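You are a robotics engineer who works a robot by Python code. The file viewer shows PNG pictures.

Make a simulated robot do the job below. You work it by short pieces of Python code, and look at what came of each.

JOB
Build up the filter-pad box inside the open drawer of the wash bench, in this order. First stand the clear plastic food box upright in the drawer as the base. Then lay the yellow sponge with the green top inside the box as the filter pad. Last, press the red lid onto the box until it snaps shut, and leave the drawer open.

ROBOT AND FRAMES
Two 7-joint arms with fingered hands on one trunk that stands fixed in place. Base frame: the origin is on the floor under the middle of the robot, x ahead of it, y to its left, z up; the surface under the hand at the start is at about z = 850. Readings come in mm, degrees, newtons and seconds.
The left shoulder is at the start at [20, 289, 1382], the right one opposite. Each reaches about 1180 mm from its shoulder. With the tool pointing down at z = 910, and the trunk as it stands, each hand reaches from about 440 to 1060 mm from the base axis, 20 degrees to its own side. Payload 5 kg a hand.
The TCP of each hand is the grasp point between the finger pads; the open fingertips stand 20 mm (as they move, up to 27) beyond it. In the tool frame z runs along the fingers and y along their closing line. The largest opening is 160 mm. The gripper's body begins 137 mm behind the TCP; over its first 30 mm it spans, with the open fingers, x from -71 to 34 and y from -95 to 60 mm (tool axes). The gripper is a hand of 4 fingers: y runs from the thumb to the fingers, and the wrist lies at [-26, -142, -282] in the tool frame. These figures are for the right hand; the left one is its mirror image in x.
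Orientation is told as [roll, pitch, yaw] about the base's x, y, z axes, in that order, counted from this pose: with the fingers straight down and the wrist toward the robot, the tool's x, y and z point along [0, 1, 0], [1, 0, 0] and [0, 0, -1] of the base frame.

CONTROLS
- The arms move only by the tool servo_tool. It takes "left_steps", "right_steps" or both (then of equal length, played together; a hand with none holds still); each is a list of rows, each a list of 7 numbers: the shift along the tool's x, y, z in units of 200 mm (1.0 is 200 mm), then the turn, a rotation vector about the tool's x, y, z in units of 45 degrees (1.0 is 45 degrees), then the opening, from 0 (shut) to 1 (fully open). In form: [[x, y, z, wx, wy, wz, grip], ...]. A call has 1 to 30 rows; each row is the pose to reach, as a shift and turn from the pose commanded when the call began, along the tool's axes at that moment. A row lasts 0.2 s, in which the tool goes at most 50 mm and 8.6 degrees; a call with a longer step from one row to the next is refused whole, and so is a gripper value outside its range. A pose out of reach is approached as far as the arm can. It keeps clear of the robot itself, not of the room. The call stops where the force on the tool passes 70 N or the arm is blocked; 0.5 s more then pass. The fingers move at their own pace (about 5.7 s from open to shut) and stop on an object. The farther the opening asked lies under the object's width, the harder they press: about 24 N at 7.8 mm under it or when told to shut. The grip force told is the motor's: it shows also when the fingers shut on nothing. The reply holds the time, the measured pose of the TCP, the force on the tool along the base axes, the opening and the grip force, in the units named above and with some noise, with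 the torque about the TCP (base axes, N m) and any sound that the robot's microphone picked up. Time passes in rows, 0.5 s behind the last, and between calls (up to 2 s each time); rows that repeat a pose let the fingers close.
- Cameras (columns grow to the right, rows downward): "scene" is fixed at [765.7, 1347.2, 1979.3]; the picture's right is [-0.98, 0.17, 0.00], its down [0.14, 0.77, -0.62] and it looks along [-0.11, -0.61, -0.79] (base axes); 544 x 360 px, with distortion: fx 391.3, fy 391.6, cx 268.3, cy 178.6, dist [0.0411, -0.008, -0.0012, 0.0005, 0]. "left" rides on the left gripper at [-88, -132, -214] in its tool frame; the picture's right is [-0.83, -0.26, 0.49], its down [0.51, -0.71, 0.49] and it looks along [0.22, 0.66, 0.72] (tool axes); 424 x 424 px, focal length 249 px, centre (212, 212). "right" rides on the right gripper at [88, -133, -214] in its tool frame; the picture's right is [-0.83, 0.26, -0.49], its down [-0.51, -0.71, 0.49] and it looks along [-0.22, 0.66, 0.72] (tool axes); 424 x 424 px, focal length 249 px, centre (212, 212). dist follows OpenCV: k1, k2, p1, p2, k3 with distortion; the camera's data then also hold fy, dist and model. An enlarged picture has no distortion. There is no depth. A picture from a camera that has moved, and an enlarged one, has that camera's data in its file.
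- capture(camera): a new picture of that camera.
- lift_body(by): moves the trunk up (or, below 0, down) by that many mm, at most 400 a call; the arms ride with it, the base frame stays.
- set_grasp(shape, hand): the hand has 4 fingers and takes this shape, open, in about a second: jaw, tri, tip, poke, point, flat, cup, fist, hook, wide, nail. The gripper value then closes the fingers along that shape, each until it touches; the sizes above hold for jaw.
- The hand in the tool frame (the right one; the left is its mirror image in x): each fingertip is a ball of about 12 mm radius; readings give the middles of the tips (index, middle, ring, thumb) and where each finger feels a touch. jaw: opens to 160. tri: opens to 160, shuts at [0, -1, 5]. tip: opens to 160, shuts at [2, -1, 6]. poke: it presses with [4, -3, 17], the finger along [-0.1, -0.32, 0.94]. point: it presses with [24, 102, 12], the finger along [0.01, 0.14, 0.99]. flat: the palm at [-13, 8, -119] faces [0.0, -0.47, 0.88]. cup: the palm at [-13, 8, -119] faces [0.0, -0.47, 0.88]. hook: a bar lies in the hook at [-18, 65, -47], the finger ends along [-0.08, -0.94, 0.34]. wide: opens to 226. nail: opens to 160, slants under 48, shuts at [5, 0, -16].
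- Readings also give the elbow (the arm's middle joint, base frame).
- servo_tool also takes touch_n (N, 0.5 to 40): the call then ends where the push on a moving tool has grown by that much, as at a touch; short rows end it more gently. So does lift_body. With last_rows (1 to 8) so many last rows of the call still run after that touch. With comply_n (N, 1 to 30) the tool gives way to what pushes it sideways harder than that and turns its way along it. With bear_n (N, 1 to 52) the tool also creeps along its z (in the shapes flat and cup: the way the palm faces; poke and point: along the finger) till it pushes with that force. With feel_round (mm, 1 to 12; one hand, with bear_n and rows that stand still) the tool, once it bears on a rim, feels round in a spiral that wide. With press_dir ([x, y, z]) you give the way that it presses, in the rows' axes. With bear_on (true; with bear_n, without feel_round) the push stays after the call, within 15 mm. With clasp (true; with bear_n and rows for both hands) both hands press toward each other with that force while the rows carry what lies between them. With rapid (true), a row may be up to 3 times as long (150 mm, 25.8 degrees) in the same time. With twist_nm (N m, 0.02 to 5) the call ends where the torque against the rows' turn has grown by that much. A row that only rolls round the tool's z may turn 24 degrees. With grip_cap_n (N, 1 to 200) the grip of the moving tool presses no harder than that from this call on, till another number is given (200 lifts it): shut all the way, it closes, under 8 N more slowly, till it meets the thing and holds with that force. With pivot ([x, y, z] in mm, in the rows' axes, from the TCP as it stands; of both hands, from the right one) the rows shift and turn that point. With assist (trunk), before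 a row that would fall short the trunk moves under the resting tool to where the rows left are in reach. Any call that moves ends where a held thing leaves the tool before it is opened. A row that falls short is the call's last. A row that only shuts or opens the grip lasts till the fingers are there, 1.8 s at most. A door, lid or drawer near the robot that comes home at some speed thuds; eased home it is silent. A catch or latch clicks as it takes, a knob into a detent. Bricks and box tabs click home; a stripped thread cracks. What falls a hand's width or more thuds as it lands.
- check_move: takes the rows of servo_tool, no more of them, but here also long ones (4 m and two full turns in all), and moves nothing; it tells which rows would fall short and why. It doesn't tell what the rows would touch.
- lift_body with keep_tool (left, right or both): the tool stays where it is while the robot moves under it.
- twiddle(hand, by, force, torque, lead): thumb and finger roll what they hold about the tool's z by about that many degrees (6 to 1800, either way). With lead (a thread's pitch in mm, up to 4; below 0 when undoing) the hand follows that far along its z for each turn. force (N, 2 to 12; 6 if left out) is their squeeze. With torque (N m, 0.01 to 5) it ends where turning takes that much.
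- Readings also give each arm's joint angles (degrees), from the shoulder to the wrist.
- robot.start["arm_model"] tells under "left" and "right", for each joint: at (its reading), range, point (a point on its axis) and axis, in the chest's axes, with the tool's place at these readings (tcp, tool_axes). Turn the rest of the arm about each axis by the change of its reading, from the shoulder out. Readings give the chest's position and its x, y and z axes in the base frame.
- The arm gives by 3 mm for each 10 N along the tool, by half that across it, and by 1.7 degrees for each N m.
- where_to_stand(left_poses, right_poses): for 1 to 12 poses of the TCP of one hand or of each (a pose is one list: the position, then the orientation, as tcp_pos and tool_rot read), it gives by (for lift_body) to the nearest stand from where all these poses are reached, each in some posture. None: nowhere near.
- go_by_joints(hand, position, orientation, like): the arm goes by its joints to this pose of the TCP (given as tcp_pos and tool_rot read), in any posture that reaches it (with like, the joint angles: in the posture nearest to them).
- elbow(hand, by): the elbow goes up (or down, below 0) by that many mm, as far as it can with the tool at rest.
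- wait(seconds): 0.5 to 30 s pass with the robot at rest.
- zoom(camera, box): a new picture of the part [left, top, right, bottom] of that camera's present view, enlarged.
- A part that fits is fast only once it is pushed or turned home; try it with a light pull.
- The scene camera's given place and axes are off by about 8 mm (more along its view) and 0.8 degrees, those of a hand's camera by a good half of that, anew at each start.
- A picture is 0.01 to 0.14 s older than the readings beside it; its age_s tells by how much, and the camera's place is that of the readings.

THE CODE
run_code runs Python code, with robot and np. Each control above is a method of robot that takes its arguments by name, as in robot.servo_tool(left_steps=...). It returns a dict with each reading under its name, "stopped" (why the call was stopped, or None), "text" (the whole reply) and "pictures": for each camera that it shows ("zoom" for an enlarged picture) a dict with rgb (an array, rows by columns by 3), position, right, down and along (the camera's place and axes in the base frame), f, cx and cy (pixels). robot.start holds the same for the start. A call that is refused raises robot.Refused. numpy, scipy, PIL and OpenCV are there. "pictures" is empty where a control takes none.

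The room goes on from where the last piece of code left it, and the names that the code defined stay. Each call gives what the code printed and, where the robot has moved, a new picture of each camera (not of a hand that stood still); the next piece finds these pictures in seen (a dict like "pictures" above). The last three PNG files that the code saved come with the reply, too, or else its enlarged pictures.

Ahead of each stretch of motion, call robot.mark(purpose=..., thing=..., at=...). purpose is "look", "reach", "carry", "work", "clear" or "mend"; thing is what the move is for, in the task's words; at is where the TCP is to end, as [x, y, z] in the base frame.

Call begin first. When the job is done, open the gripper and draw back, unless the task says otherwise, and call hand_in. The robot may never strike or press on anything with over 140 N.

Request:
begin()

```text
The code runs in /workdir/runs/start0.
time_s: 0.0
left_tcp_pos: [487.9, 664.3, 1143.0]
left_tool_rot: [-0.2, 0.0, -0.1]
left_force: [0.0, -0.6, -0.7]
left_moment: [0.0, 0.03, 0.0]
left_width: 159.3
left_grip_force: 0.0
left_shape: jaw
left_fingertips: [[-10.9, 90.1, 4.7], [19.1, 91.9, 5.8], [48.2, 92.7, -0.1], [0.3, -92.4, 2.7]]
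left_joint angles: [145.5, 11.0, -56.2, 116.9, -90.7, 49.1, 57.8]
left_elbow: [280.8, 402.7, 1726.3]
right_tcp_pos: [727.7, 21.5, 1126.5]
right_tool_rot: [-0.1, 0.1, 0.1]
right_force: [0.0, 0.4, -0.2]
right_moment: [-0.01, -0.03, 0.02]
right_width: 159.4
right_grip_force: 0.0
right_shape: jaw
right_fingertips: [[11.0, 91.2, 4.9], [-18.9, 92.3, 7.0], [-48.1, 93.0, -0.5], [0.3, -93.1, 3.1]]
right_joint angles: [129.2, 3.6, 43.2, 96.9, 85.4, 43.4, -85.4]
right_elbow: [380.8, -294.4, 1643.8]
trunk travel left (down, up): [-384.0, 306.0]
chest position: [10.1, 4.7, 1380.4]
chest axes: [[1.0, 0.0, -0.0071], [0.0, 1.0, -0.0032], [0.0071, 0.0032, 1.0]]
at 0 s; pictures: scene, right, left
```

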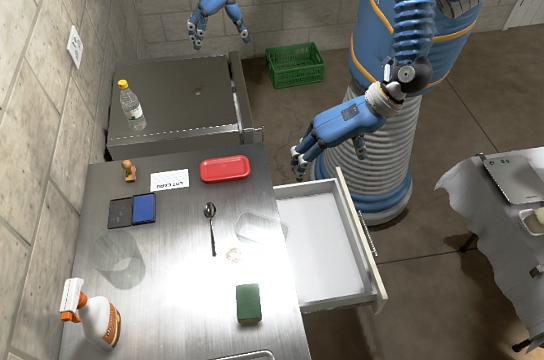

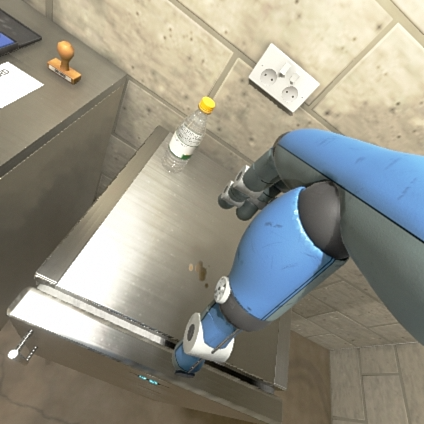

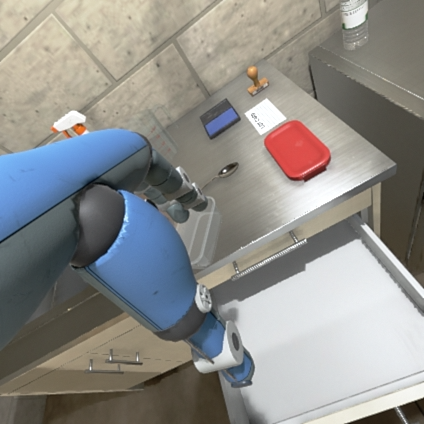

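```python
from PIL import Image
import json
print(robot.start.keys())
for k,v in robot.start['pictures'].items():
    print(k,{a:b for a,b in v.items() if a!='rgb'})
print(robot.start['arm_model'])
z1=robot.zoom(camera='scene',box=[190,140,320,270])
print(z1['text']); print({a:b for a,b in z1['pictures']['zoom'].items() if a!='rgb'}, z1['pictures']['zoom']['rgb'].shape)
z2=robot.zoom(camera='scene',box=[215,160,400,345])
z3=robot.zoom(camera='scene',box=[60,190,200,330])
```

```text
dict_keys(['stopped', 'text', 'time_s', 'left_tcp_pos', 'left_tool_rot', 'left_force', 'left_moment', 'left_width', 'left_grip_force', 'left_shape', 'left_fingertips', 'left_joint angles', 'left_elbow', 'right_tcp_pos', 'right_tool_rot', 'right_force', 'right_moment', 'right_width', 'right_grip_force', 'right_shape', 'right_fingertips', 'right_joint angles', 'right_elbow', 'trunk travel left (down, up)', 'chest position', 'chest axes', 'pictures', 'arm_model'])
scene {'position': array([ 765.7, 1347.2, 1979.3]), 'right': array([-0.9848,  0.1739,  0.    ]), 'down': array([ 0.1368,  0.7746, -0.6175]), 'along': array([-0.1074, -0.6081, -0.7866]), 'f': 391.3, 'cx': 268.3, 'cy': 178.6, 'fy': 391.6, 'dist': array([ 0.0411, -0.008 , -0.0012,  0.0005,  0.    ]), 'model': 'radial', 'age_s': 0.065}
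right {'position': array([ 593.8,  108.9, 1338.4]), 'right': array([ 0.2602, -0.8343,  0.4862]), 'down': array([-0.7103, -0.5064, -0.4889]), 'along': array([ 0.6541, -0.2182, -0.7244]), 'f': 248.8, 'cx': 212.0, 'cy': 212.0, 'age_s': 0.041}
left {'position': array([ 355.3,  576.8, 1357.1]), 'right': array([-0.2602, -0.8343, -0.4859]), 'down': array([-0.7089,  0.5068, -0.4906]), 'along': array([ 0.6556,  0.2169, -0.7233]), 'f': 248.8, 'cx': 212.0, 'cy': 212.0, 'age_s': 0.043}
{'left': {'at': [145.47, 11.04, -56.17, 116.88, -90.73, 49.08, 57.77], 'range': [[-66.0, 170.0], [-23.0, 147.0], [-147.0, 147.0], [2.0, 144.0], [-164.0, 164.0], [-115.0, 115.0], [-172.0, 172.0]], 'point': [[10.1, 203.8, 1.7], [10.1, 284.6, 1.9], [84.0, 309.9, 111.0], [269.2, 397.3, 350.3], [303.0, 500.9, 267.9], [326.2, 681.4, 54.2], [359.9, 681.6, 10.8]], 'axis': [[0.0, -1.0, -0.0032], [-0.8279, -0.0018, 0.5609], [-0.5506, -0.1888, -0.8132], [-0.7475, 0.5452, 0.3795], [-0.0826, -0.6431, 0.7613], [-0.6686, -0.5307, -0.5209], [-0.6126, -0.004, 0.7904]], 'slides': [False, False, False, False, False, False, False], 'tcp': [472.4, 656.5, -225.9], 'tool_axes': [[0.0, 1.0, 0.0051], [0.9999, -0.0001, 0.0136], [0.0136, 0.0051, -0.9999]]}, 'right': {'at': [129.17, 3.62, 43.21, 96.94, 85.36, 43.36, -85.43], 'range': [[-66.0, 170.0], [-23.0, 147.0], [-147.0, 147.0], [2.0, 144.0], [-164.0, 164.0], [-115.0, 115.0], [-172.0, 172.0]], 'point': [[10.1, -212.7, 0.3], [10.1, -293.6, 0.1], [113.3, -302.3, 85.3], [371.4, -299.0, 265.9], [452.9, -207.5, 205.6], [565.5, -14.4, 35.8], [599.2, -14.2, -7.7]], 'axis': [[0.0, -1.0, -0.0032], [0.6371, 0.0025, -0.7708], [0.7692, -0.0652, 0.6356], [-0.4007, 0.7256, 0.5594], [0.4012, 0.6879, -0.6049], [-0.7886, -0.0767, -0.6101], [0.6117, 0.0045, -0.7911]], 'slides': [False, False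, False, False, False, False, False], 'tcp': [711.4, 13.5, -244.2], 'tool_axes': [[-0.0003, 1.0, 0.0054], [0.9999, 0.0003, 0.0124], [0.0124, 0.0054, -0.9999]]}}
2.76 times; it has an f, cx and cy of its own
{'position': array([ 765.7, 1347.2, 1979.3]), 'right': array([-0.9848,  0.1739,  0.    ]), 'down': array([ 0.1368,  0.7746, -0.6175]), 'along': array([-0.1074, -0.6081, -0.7866]), 'f': 1081.0, 'cx': 308.5, 'cy': 106.3, 'age_s': 0.065} (358, 544, 3)
at 0 s; pictures: 002_zoom.png, 003_zoom.png, 004_zoom.png
```

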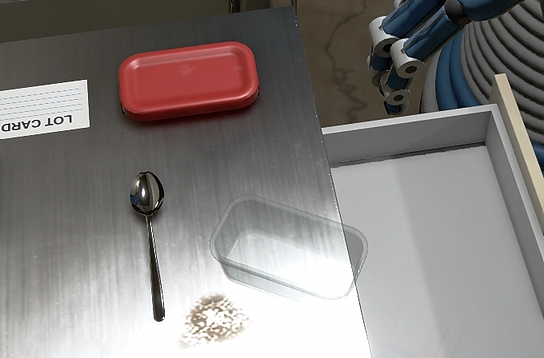

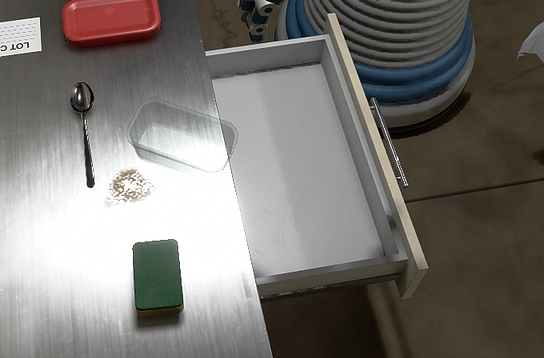

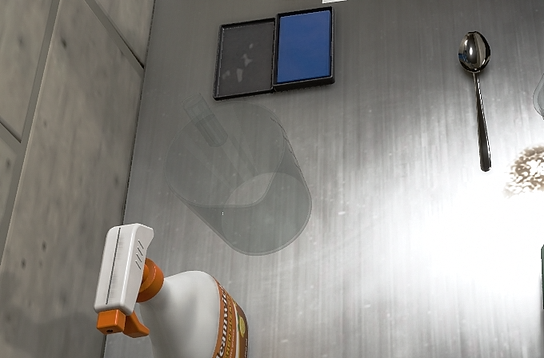

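```python
def Z(cam,box):
    return robot.zoom(camera=cam,box=box)['pictures']['zoom']
def ray(p,u,v):
    x=(u-p['cx'])/p['f']; y=(v-p['cy'])/p.get('fy',p['f'])
    if 'dist' in p:
        import cv2
        K=np.array([[p['f'],0,p['cx']],[0,p['fy'],p['cy']],[0,0,1]])
        x,y=cv2.undistortPoints(np.array([[[u,v]]],float),K,np.array(p['dist']))[0,0]
    d=x*np.array(p['right'])+y*np.array(p['down'])+np.array(p['along'])
    return np.array(p['position'],float),d/np.linalg.norm(d)
def onz(p,u,v,z):
    o,d=ray(p,u,v); return o+d*(z-o[2])/d[2]
def proj(p,P):
    q=np.array(P,float)-np.array(p['position'])
    a=q@np.array(p['along']); x=q@np.array(p['right'])/a; y=q@np.array(p['down'])/a
    if 'dist' in p:
        k1,k2,p1,p2,k3=p['dist']; r2=x*x+y*y; s=1+k1*r2+k2*r2*r2
        x,y=x*s+2*p1*x*y+p2*(r2+2*x*x), y*s+p1*(r2+2*y*y)+2*p2*x*y
    return np.stack([p['cx']+p['f']*x,p['cy']+p.get('fy',p['f'])*y],-1)
def tri(*obs):
    A=np.zeros((3,3));b=np.zeros(3);rs=[]
    for p,u,v in obs:
        o,d=ray(p,u,v);M=np.eye(3)-np.outer(d,d);A+=M;b+=M@o;rs.append((o,M))
    X=np.linalg.solve(A,b)
    return X.round(1),[round(float(np.linalg.norm(M@(X-o))),1) for o,M in rs]
def save(p,name,s=2):
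    im=Image.fromarray(np.array(p['rgb']).astype(np.uint8))
    im.resize((im.width*s,im.height*s),Image.LANCZOS).save(name)
zb=Z('scene',[225,200,300,255]); zl=Z('scene',[188,145,263,195]); zs=Z('scene',[215,275,290,335])
save(zb,'zb.png');save(zl,'zl.png');save(zs,'zs.png')
for p in (zb,zl,zs): print(p['f'],p['cx'],p['cy'],p['rgb'].shape)
```

```text
2552.2 309.7 -139.5 (358, 544, 3)
2804.2 578.1 240.5 (358, 544, 3)
2361.0 367.1 -580.2 (358, 544, 3)
at 0 s; pictures: zb.png, zl.png, zs.png
```

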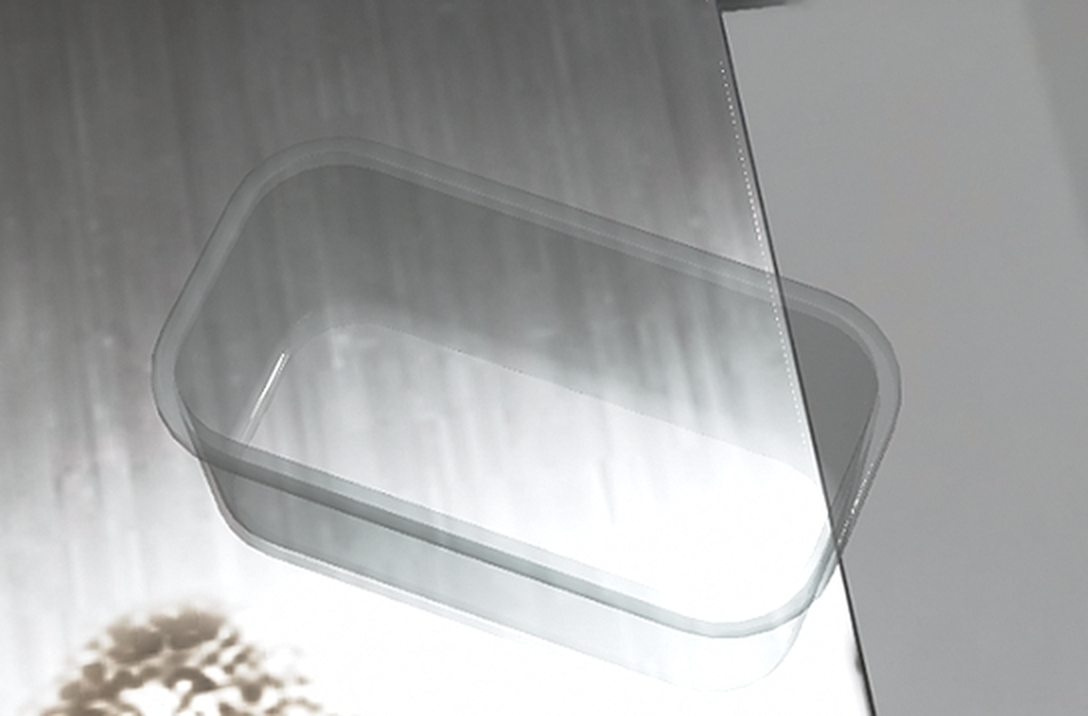

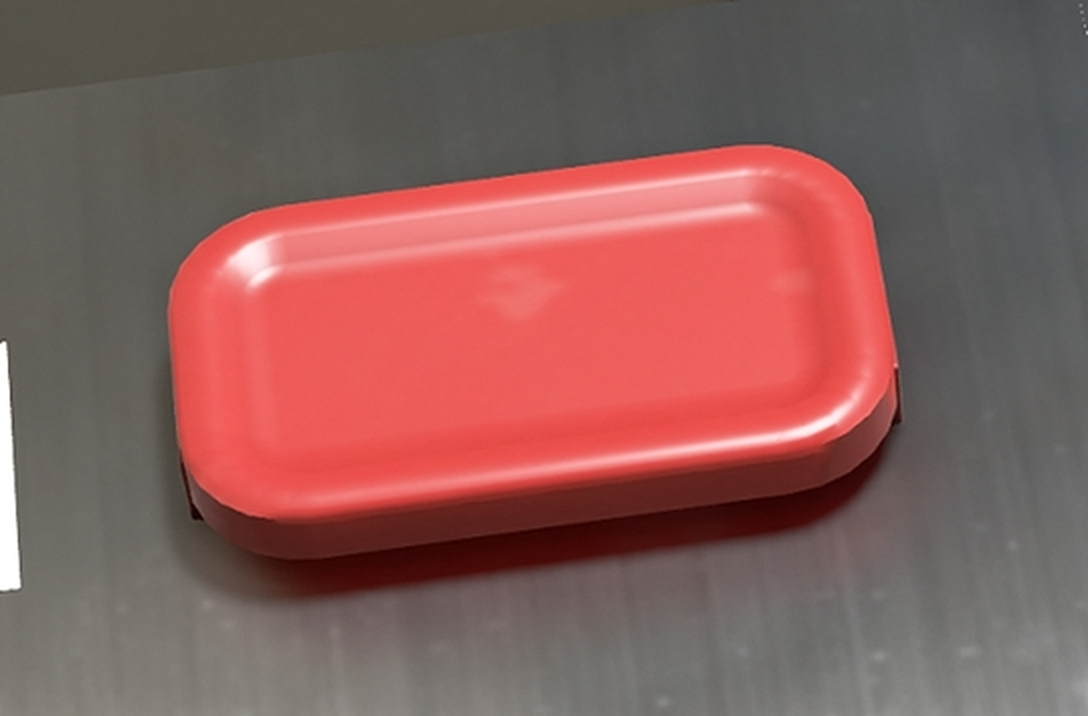

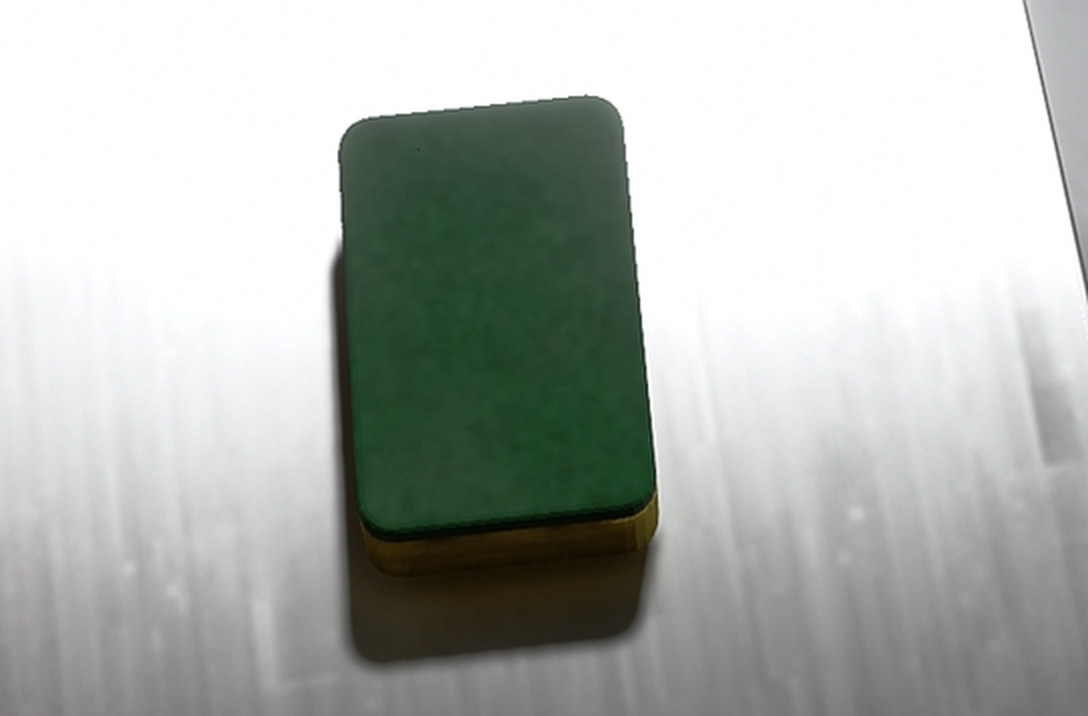

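```python
ll=Z('left',[255,108,340,193]); lb=Z('left',[160,185,250,275]); ld=Z('left',[200,190,424,424])
save(ll,'ll.png');save(lb,'lb.png');save(ld,'ld.png')
for p in (ll,lb,ld): print(p['f'],p['cx'],p['cy'],p['rgb'].shape)
```

```text
1241.1 -214.5 518.8 (424, 424, 3)
1172.1 245.0 127.2 (424, 424, 3)
450.8 39.9 39.9 (424, 424, 3)
at 0 s; pictures: ll.png, lb.png, ld.png
```

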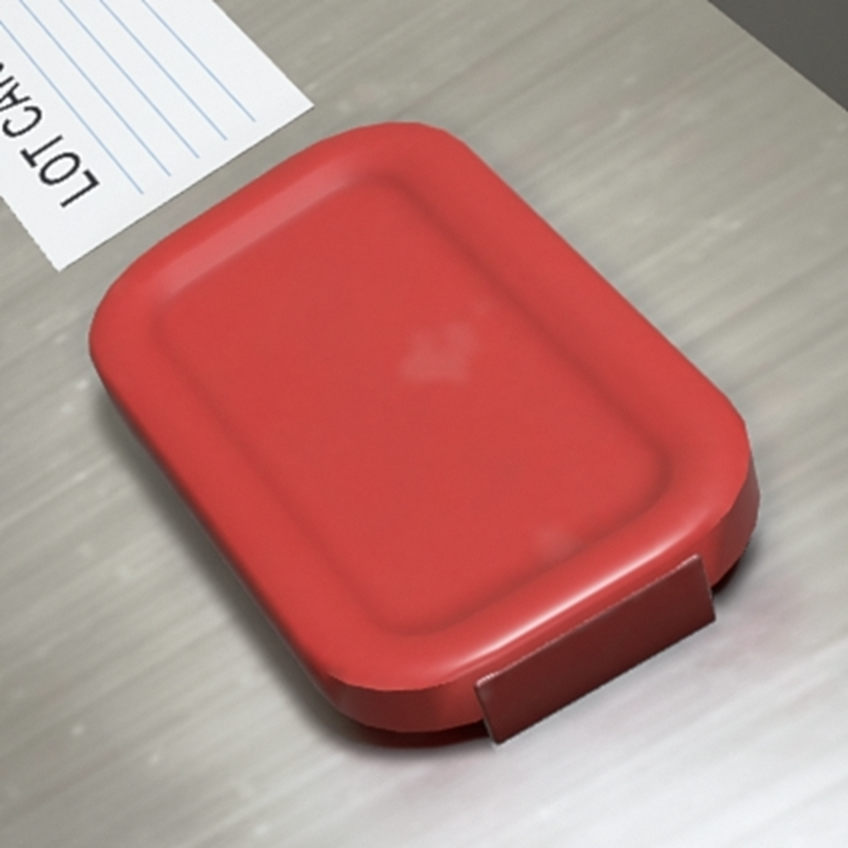

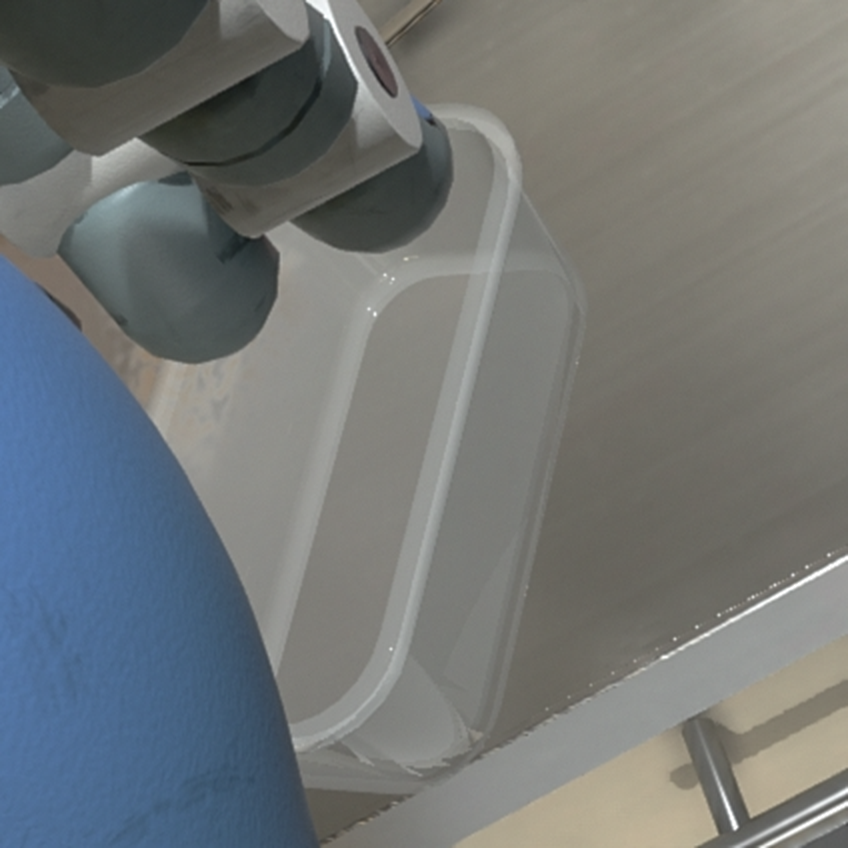

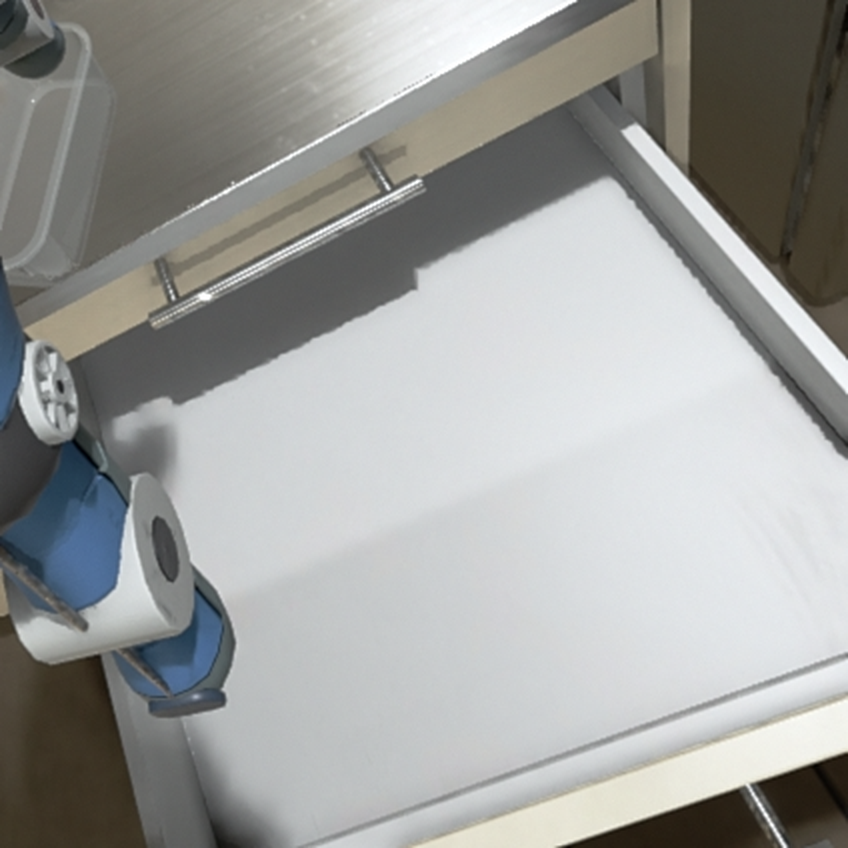

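```python
sd1=Z('scene',[255,135,365,208]); sd2=Z('scene',[285,255,395,328]); ld2=Z('left',[314,140,424,250])
save(sd1,'sd1.png');save(sd2,'sd2.png');save(ld2,'ld2.png')
S0=robot.start['pictures']['scene'];L0=robot.start['pictures']['left'];R0=robot.start['pictures']['right']
print('card',tri((zl,6/2,341/2),(ll,313/2,105/2)),tri((zl,21/2,589/2),(ll,59/2,270/2)))
print('tab',tri((zl,901/2,422/2),(ll,497/2,744/2)),tri((zl,898/2,366/2),(ll,476/2,682/2)))
print('spot',tri((zl,522/2,290/2),(ll,440/2,355/2)))
```

```text
card (array([891.3, 436.1, 921.5]), [1.3, 1.3]) (array([892.3, 510.7, 919.9]), [2.4, 2.4])
tab (array([680.5, 500.4, 925. ]), [3.0, 3.0]) (array([680.5, 500. , 946.1]), [3.0, 3.0])
spot (array([765.5, 462. , 945.7]), [1.7, 1.7])
at 0 s; pictures: sd1.png, sd2.png, ld2.png
```

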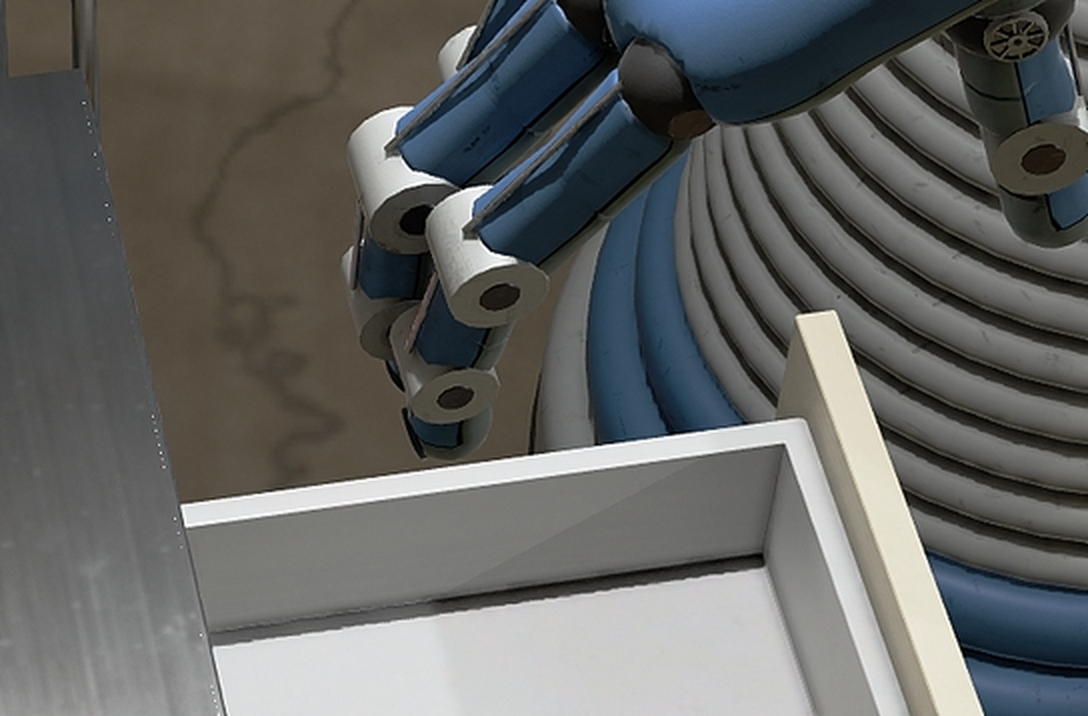

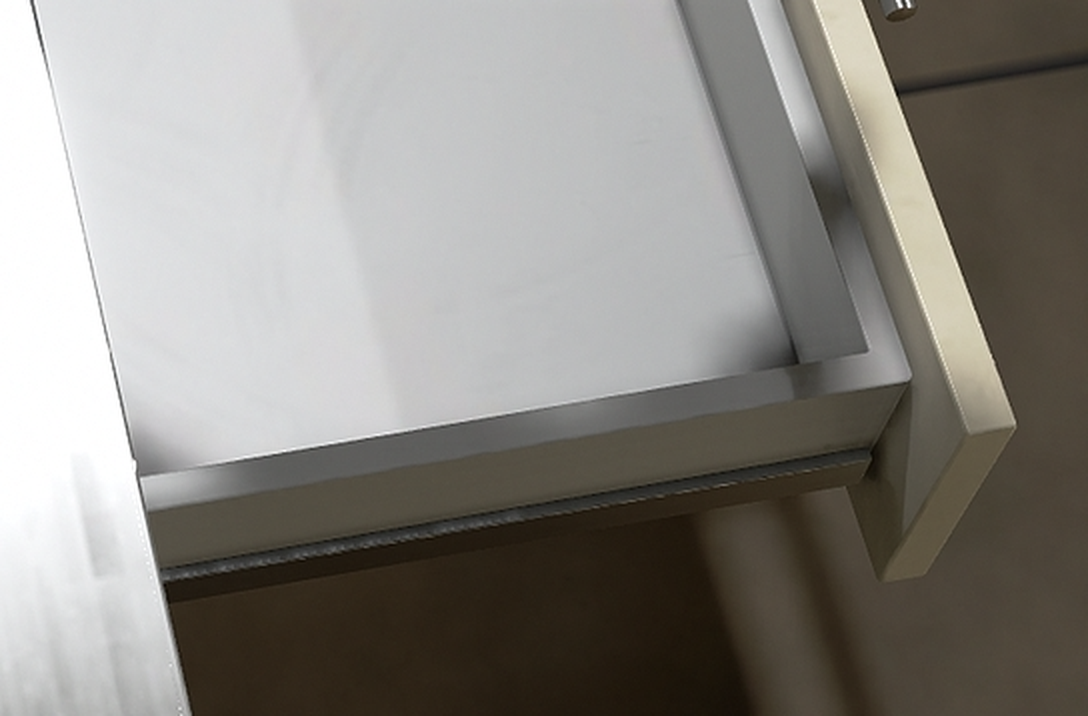

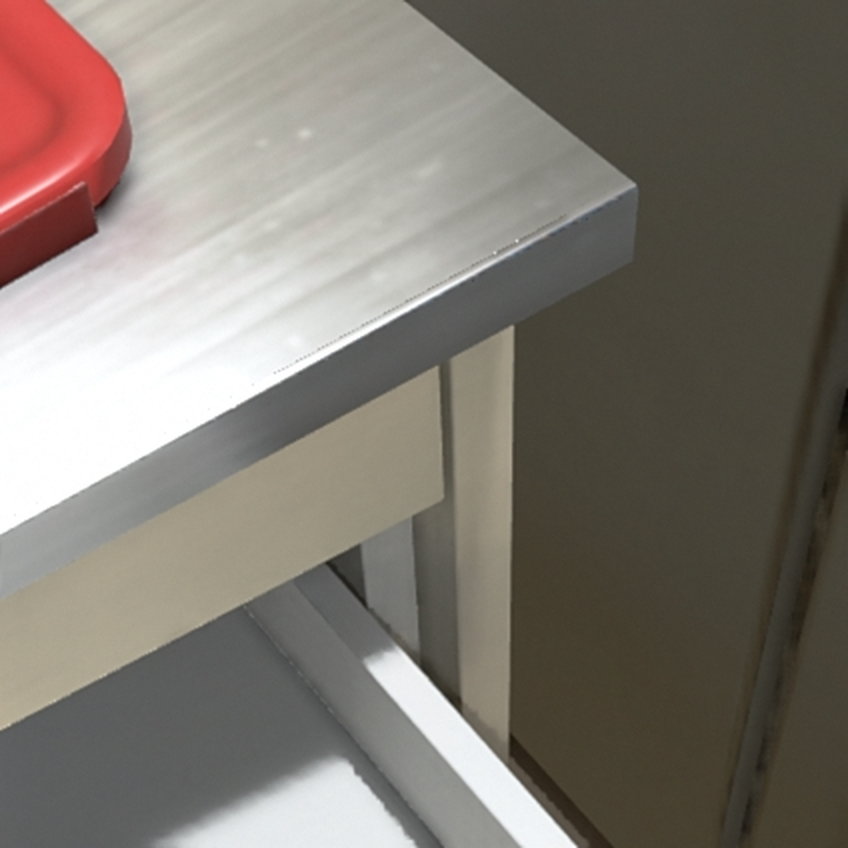

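```python
sc=Z('scene',[80,150,200,232]); lc=Z('left',[192,48,292,148]); rc=Z('right',[0,0,135,135])
save(sc,'sc.png');save(lc,'lc.png');save(rc,'rc.png')
```

```text
at 0 s; pictures: sc.png, lc.png, rc.png
```

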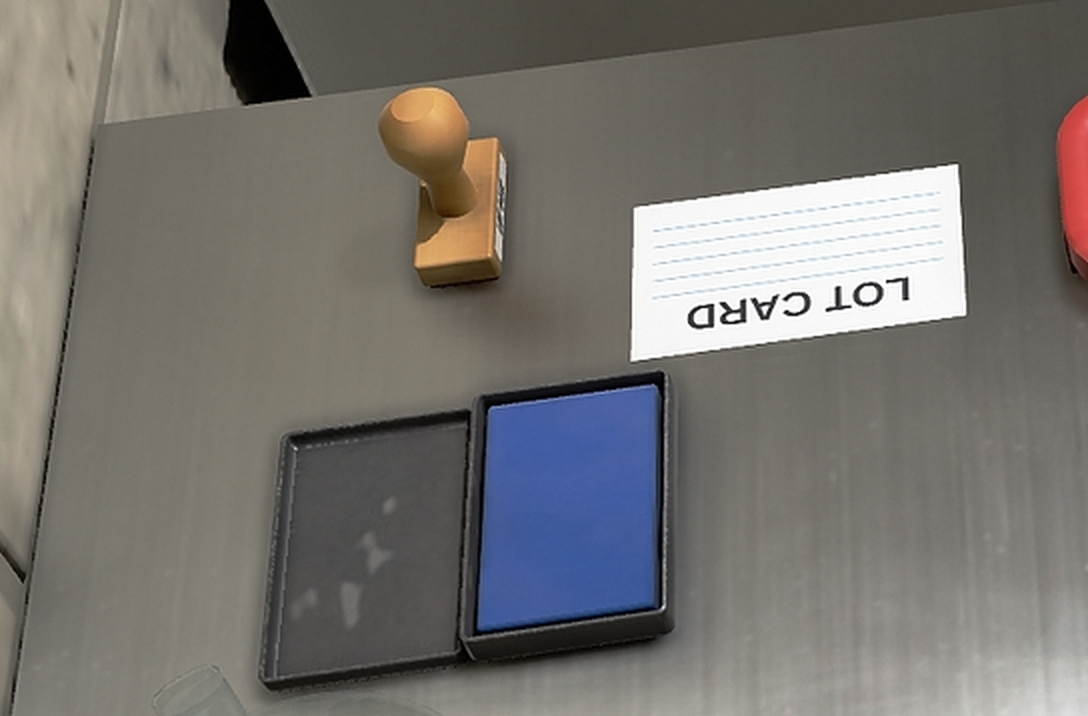

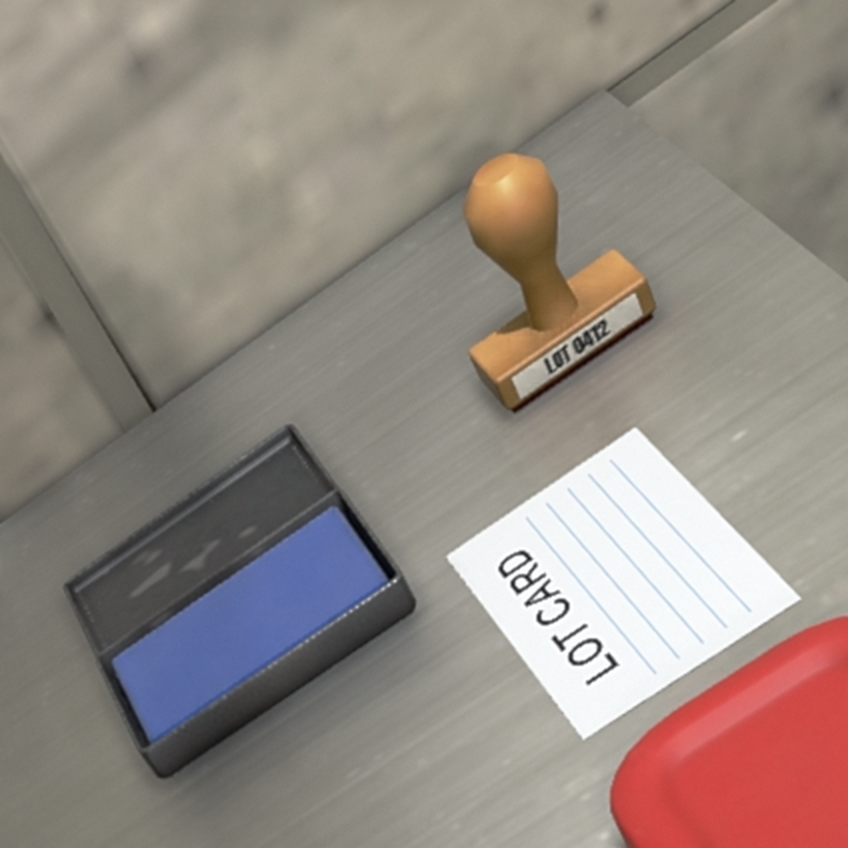

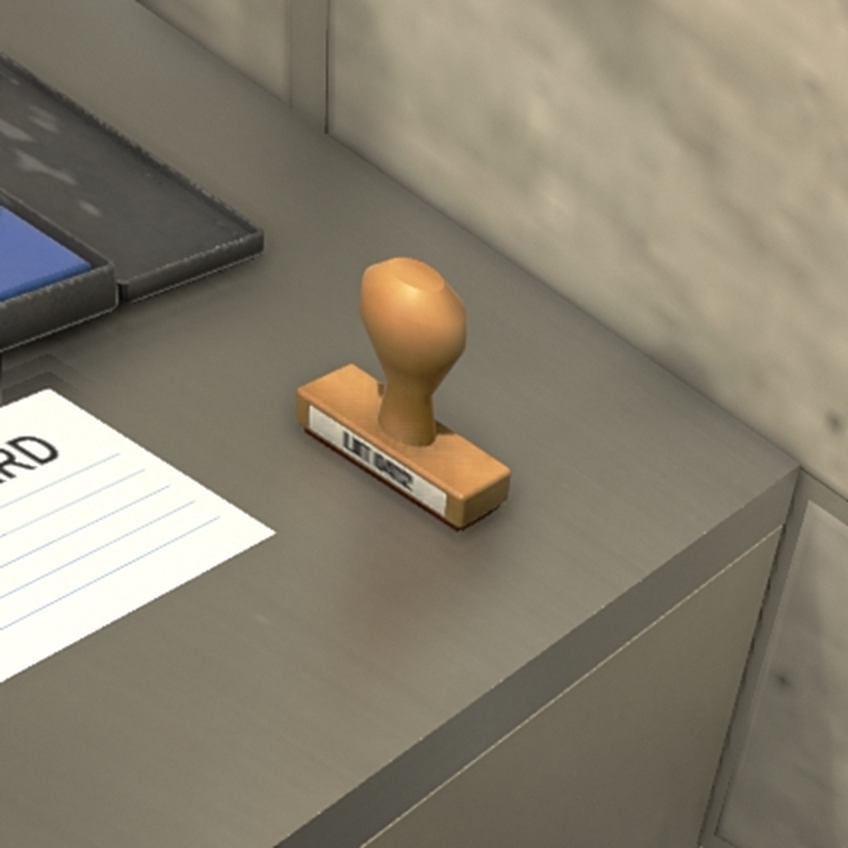

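```python
from scipy.spatial.transform import Rotation as Rot
from scipy.optimize import least_squares
for p in (zb,zl,zs,sd1,sd2,sc,S0): p['cam']='scene'
for p in (ll,lb,ld,ld2,lc,L0): p['cam']='left'
for p in (rc,R0): p['cam']='right'
def Z(cam,box):
    p=dict(robot.zoom(camera=cam,box=box)['pictures']['zoom']); p['cam']=cam; return p
CORR={'scene':np.zeros(6),'left':np.zeros(6),'right':np.zeros(6)}
def C(p,corr=None):
    c=(corr or CORR)[p['cam']]
    M=np.stack([p['right'],p['down'],p['along']],1)
    q=dict(p); q['position']=np.array(p['position'])+M@c[:3]
    M2=M@Rot.from_rotvec(np.radians(c[3:])).as_matrix()
    q['right'],q['down'],q['along']=M2.T
    return q
# (obs list in 2x pixel coords, on-bench flag)
LM={
'c1':([(sc,959,164),(lc,801,599),(zl,6,341),(ll,313,105)],1),
'c2':([(sc,966.5,315.5),(lc,583,739),(zl,21,589),(ll,59,270)],1),
'c3':([(sc,630.5,361),(lc,446,556),(rc,50,389)],1),
'c4':([(sc,634,207),(lc,637,428),(rc,276,533)],1),
'bb':([(sc,97,125),(lc,606,91),(rc,800,466)],1),
'bf':([(sd1,82,69),(ld2,637,186)],1),
'st':([(sc,413,106),(lc,497,169),(rc,414,274)],0),
'ink':([(sc,389,506),(lc,247,531),(rc,91,209)],0),
'tab1':([(zl,901,422),(ll,497,744)],0),
'tab2':([(zl,898,366),(ll,476,682)],0),
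}
def BA(LM,extra=None):
    names=list(LM); X0=[tri(*[(p,u/2,v/2) for p,u,v in LM[n][0]])[0] for n in names]
    def res(x):
        corr={'scene':x[:6],'left':x[6:12],'right':x[12:18]}; zt=x[18]; r=[]
        r+=list(x[:6]/np.array([5,5,8,.5,.5,.5]))+list(x[6:12]/np.array([3,3,4,.3,.3,.3]))+list(x[12:18]/np.array([3,3,4,.3,.3,.3]))
        for i,n in enumerate(names):
            X=x[19+3*i:22+3*i]
            for p,u,v in LM[n][0]:
                o,d=ray(C(p,corr),u/2,v/2); r+=list(np.cross(X-o,d)/0.7)
            if LM[n][1]==1: r.append((X[2]-zt)/0.4)
        if extra: r+=list(extra(corr,zt))
        return np.array(r)
    s=least_squares(res,np.r_[np.zeros(18),921,np.ravel(X0)])
    x=s.x
    return {'scene':x[:6],'left':x[6:12],'right':x[12:18]},x[18],dict(zip(names,x[19:].reshape(-1,3).round(1))),s.cost
CORR,ZT,PT,cost=BA(LM)
print({k:v.round(2) for k,v in CORR.items()},ZT,cost);print(PT)
np.set_printoptions(precision=1,suppress=True)
def O(p,u,v,z): return onz(C(p),u/2,v/2,z)
print('bench edge',O(sd1,82,69,ZT),O(sd1,225,716,ZT),O(sd2,33,0,ZT),O(sd2,190,716,ZT),O(ld2,0,535,ZT),O(lb,320,843,ZT))
for z in (700,720,740,760,780,800):
    print(z,'wall top inner: scene',O(sd1,187,527,z),O(sd1,784,444,z),'left',O(ld2,365,660,z),O(ld2,520,848,z),O(ld,848,395,z))
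for z in (660,680,700,720,740):
    print(z,'floor edge: scene',O(sd1,213,631,z),O(sd1,764,553,z),'left',O(ld2,245,605,z),O(ld2,442,845,z),O(ld,848,440,z))
```

```text
{'scene': array([-6.02, -0.1 ,  2.42, -0.27, -0.52,  0.09]), 'left': array([-0.54,  0.92,  1.51,  0.11, -0.14, -0.39]), 'right': array([ 0.36,  1.25, -3.65,  0.03, -0.09, -0.11])} 910.8232805045479 5.498584305485729
{'c1': array([910.3, 433.5, 911. ]), 'c2': array([910.6, 510.2, 910.8]), 'c3': array([1039.7,  509.7,  910.9]), 'c4': array([1039.1,  432.8,  910.9]), 'bb': array([1255.3,  350.3,  910.7]), 'bf': array([629.6, 352.3, 910.8]), 'st': array([1103.7,  431.2,  985.2]), 'ink': array([1127. ,  563.9,  913.7]), 'tab1': array([697.1, 497. , 910.8]), 'tab2': array([697. , 496.7, 932.4])}
bench edge [629.8 352.6 910.8] [630.4 650.4 910.8] [630.4 820.6 910.8] [ 631.2 1036.4  910.8] [628.7 514.6 910.8] [629.1 800.2 910.8]
700 wall top inner: scene [600.8 418.7 700. ] [347.2 420.2 700. ] left [650.1 415.8 700. ] [574.8 417.6 700. ] [452.7 417.5 700. ]
720 wall top inner: scene [603.5 433.2 720. ] [353.8 434.6 720. ] left [641.1 420.7 720. ] [568.1 422.5 720. ] [449.8 422.4 720. ]
740 wall top inner: scene [606.2 447.7 740. ] [360.5 449.1 740. ] left [632.2 425.7 740. ] [561.4 427.4 740. ] [446.8 427.3 740. ]
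760 wall top inner: scene [608.8 462.2 760. ] [367.1 463.6 760. ] left [623.2 430.6 760. ] [554.8 432.3 760. ] [443.9 432.2 760. ]
780 wall top inner: scene [611.5 476.7 780. ] [373.7 478.1 780. ] left [614.2 435.6 780. ] [548.1 437.2 780. ] [440.9 437.1 780. ]
800 wall top inner: scene [614.2 491.2 800. ] [380.4 492.5 800. ] left [605.2 440.5 800. ] [541.4 442.1 800. ] [438. 442. 800.]
660 floor edge: scene [594.4 444.6 660. ] [358. 446. 660.] left [707.4 424.7 660. ] [599.6 425.6 660. ] [438.3 423.9 660. ]
680 floor edge: scene [597.1 458.3 680. ] [364.2 459.6 680. ] left [697.3 429.1 680. ] [592.6 430.  680. ] [435.9 428.4 680. ]
700 floor edge: scene [599.8 471.9 700. ] [370.5 473.3 700. ] left [687.2 433.5 700. ] [585.6 434.4 700. ] [433.5 432.8 700. ]
720 floor edge: scene [602.5 485.6 720. ] [376.8 486.9 720. ] left [677.1 438.  720. ] [578.6 438.8 720. ] [431.1 437.2 720. ]
740 floor edge: scene [605.1 499.3 740. ] [383.1 500.5 740. ] left [666.9 442.4 740. ] [571.6 443.1 740. ] [428.8 441.6 740. ]
at 0 s; pictures: none, as the robot has not moved
```

```python
sf1=Z('scene',[280,120,375,183]); sf2=Z('scene',[175,0,265,60]); sf3=Z('scene',[55,15,235,135])
def overlay(p,name,pts=(),polys=(),circ=(),s=2):
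    from PIL import ImageDraw
    im=Image.fromarray(np.array(p['rgb']).astype(np.uint8)); im=im.resize((im.width*s,im.height*s),Image.LANCZOS)
    d=ImageDraw.Draw(im); q=C(p)
    for P in pts:
        u,v=proj(q,P)*s; d.line([u-4,v,u+4,v],fill='lime'); d.line([u,v-4,u,v+4],fill='lime')
    for P,r in circ:
        u,v=proj(q,P)*s; rr=s*r*q['f']/((np.array(P)-q['position'])@q['along']); d.ellipse([u-rr,v-rr,u+rr,v+rr],outline='lime')
    for i,PP in enumerate(polys):
        uv=proj(q,np.array(PP))*s; d.line([tuple(a) for a in uv]+[tuple(uv[0])],fill=['lime','blue','yellow','magenta'][i%4])
    im.save(name)
R00=np.array([[0,1,0],[1,0,0],[0,0,-1.]]).T
def RM(rpy): return Rot.from_euler('xyz',rpy,degrees=True).as_matrix()@R00
def RPY(R): return Rot.from_matrix(R@R00.T).as_euler('xyz',degrees=True)
def tips(r,h): return np.array(r[h+'_tcp_pos'])+np.array(r[h+'_fingertips'])@RM(r[h+'_tool_rot']).T
st=robot.start
overlay(sf1,'sf1.png',circ=[(t,12) for t in tips(st,'left')])
overlay(sf2,'sf2.png',circ=[(t,12) for t in tips(st,'right')])
save(sf3,'sf3.png')
```

```text
at 0 s; pictures: sf1.png, sf2.png, sf3.png
```

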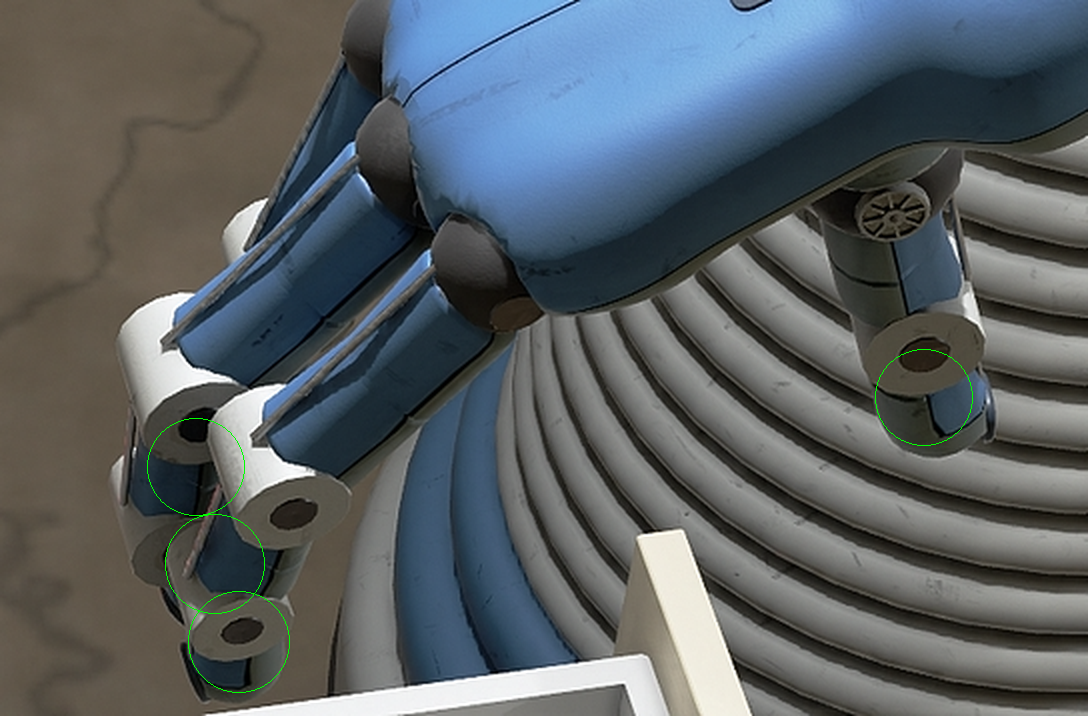

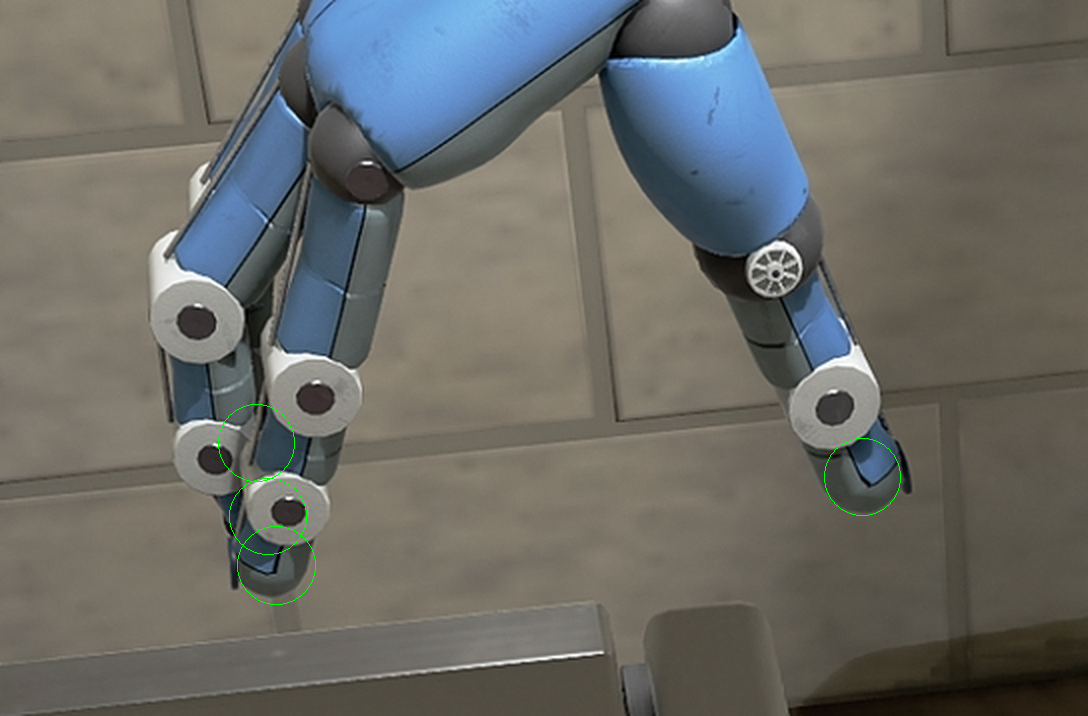

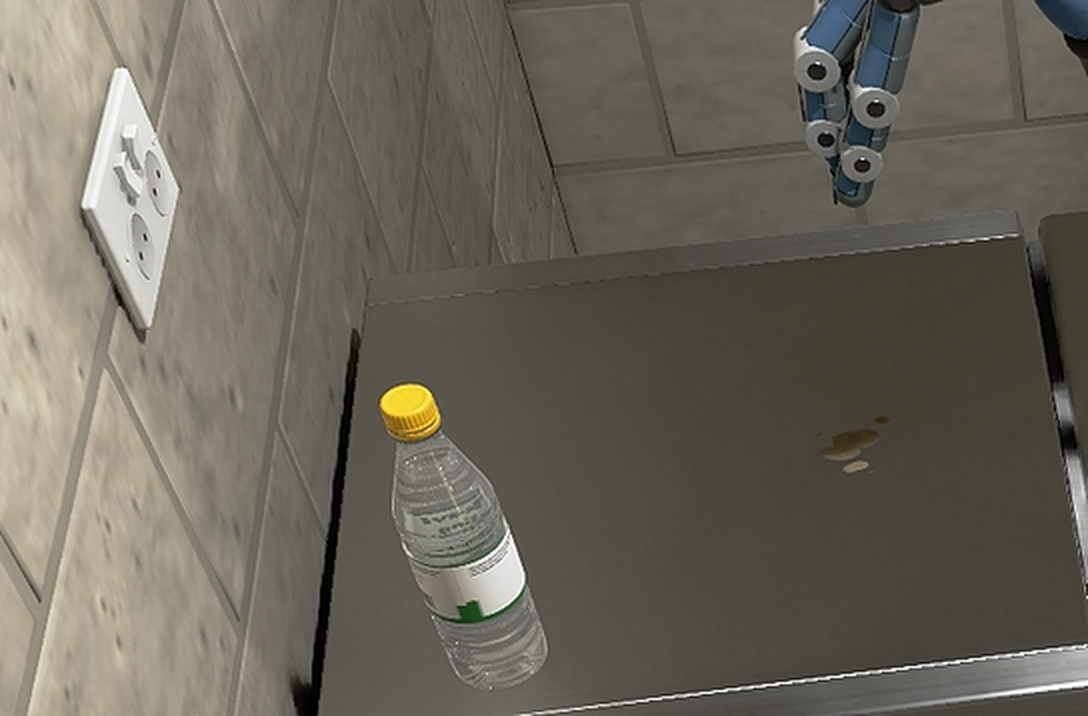

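```python
rf1=Z('right',[140,30,330,220]); rf2=Z('right',[0,130,294,424]); lf1=Z('left',[110,150,350,390])
save(rf1,'rf1.png');overlay(rf2,'rf2.png',circ=[(t,12) for t in tips(st,'right')]);overlay(lf1,'lf1.png',circ=[(t,12) for t in tips(st,'left')])
```

```text
at 0 s; pictures: rf1.png, rf2.png, lf1.png
```

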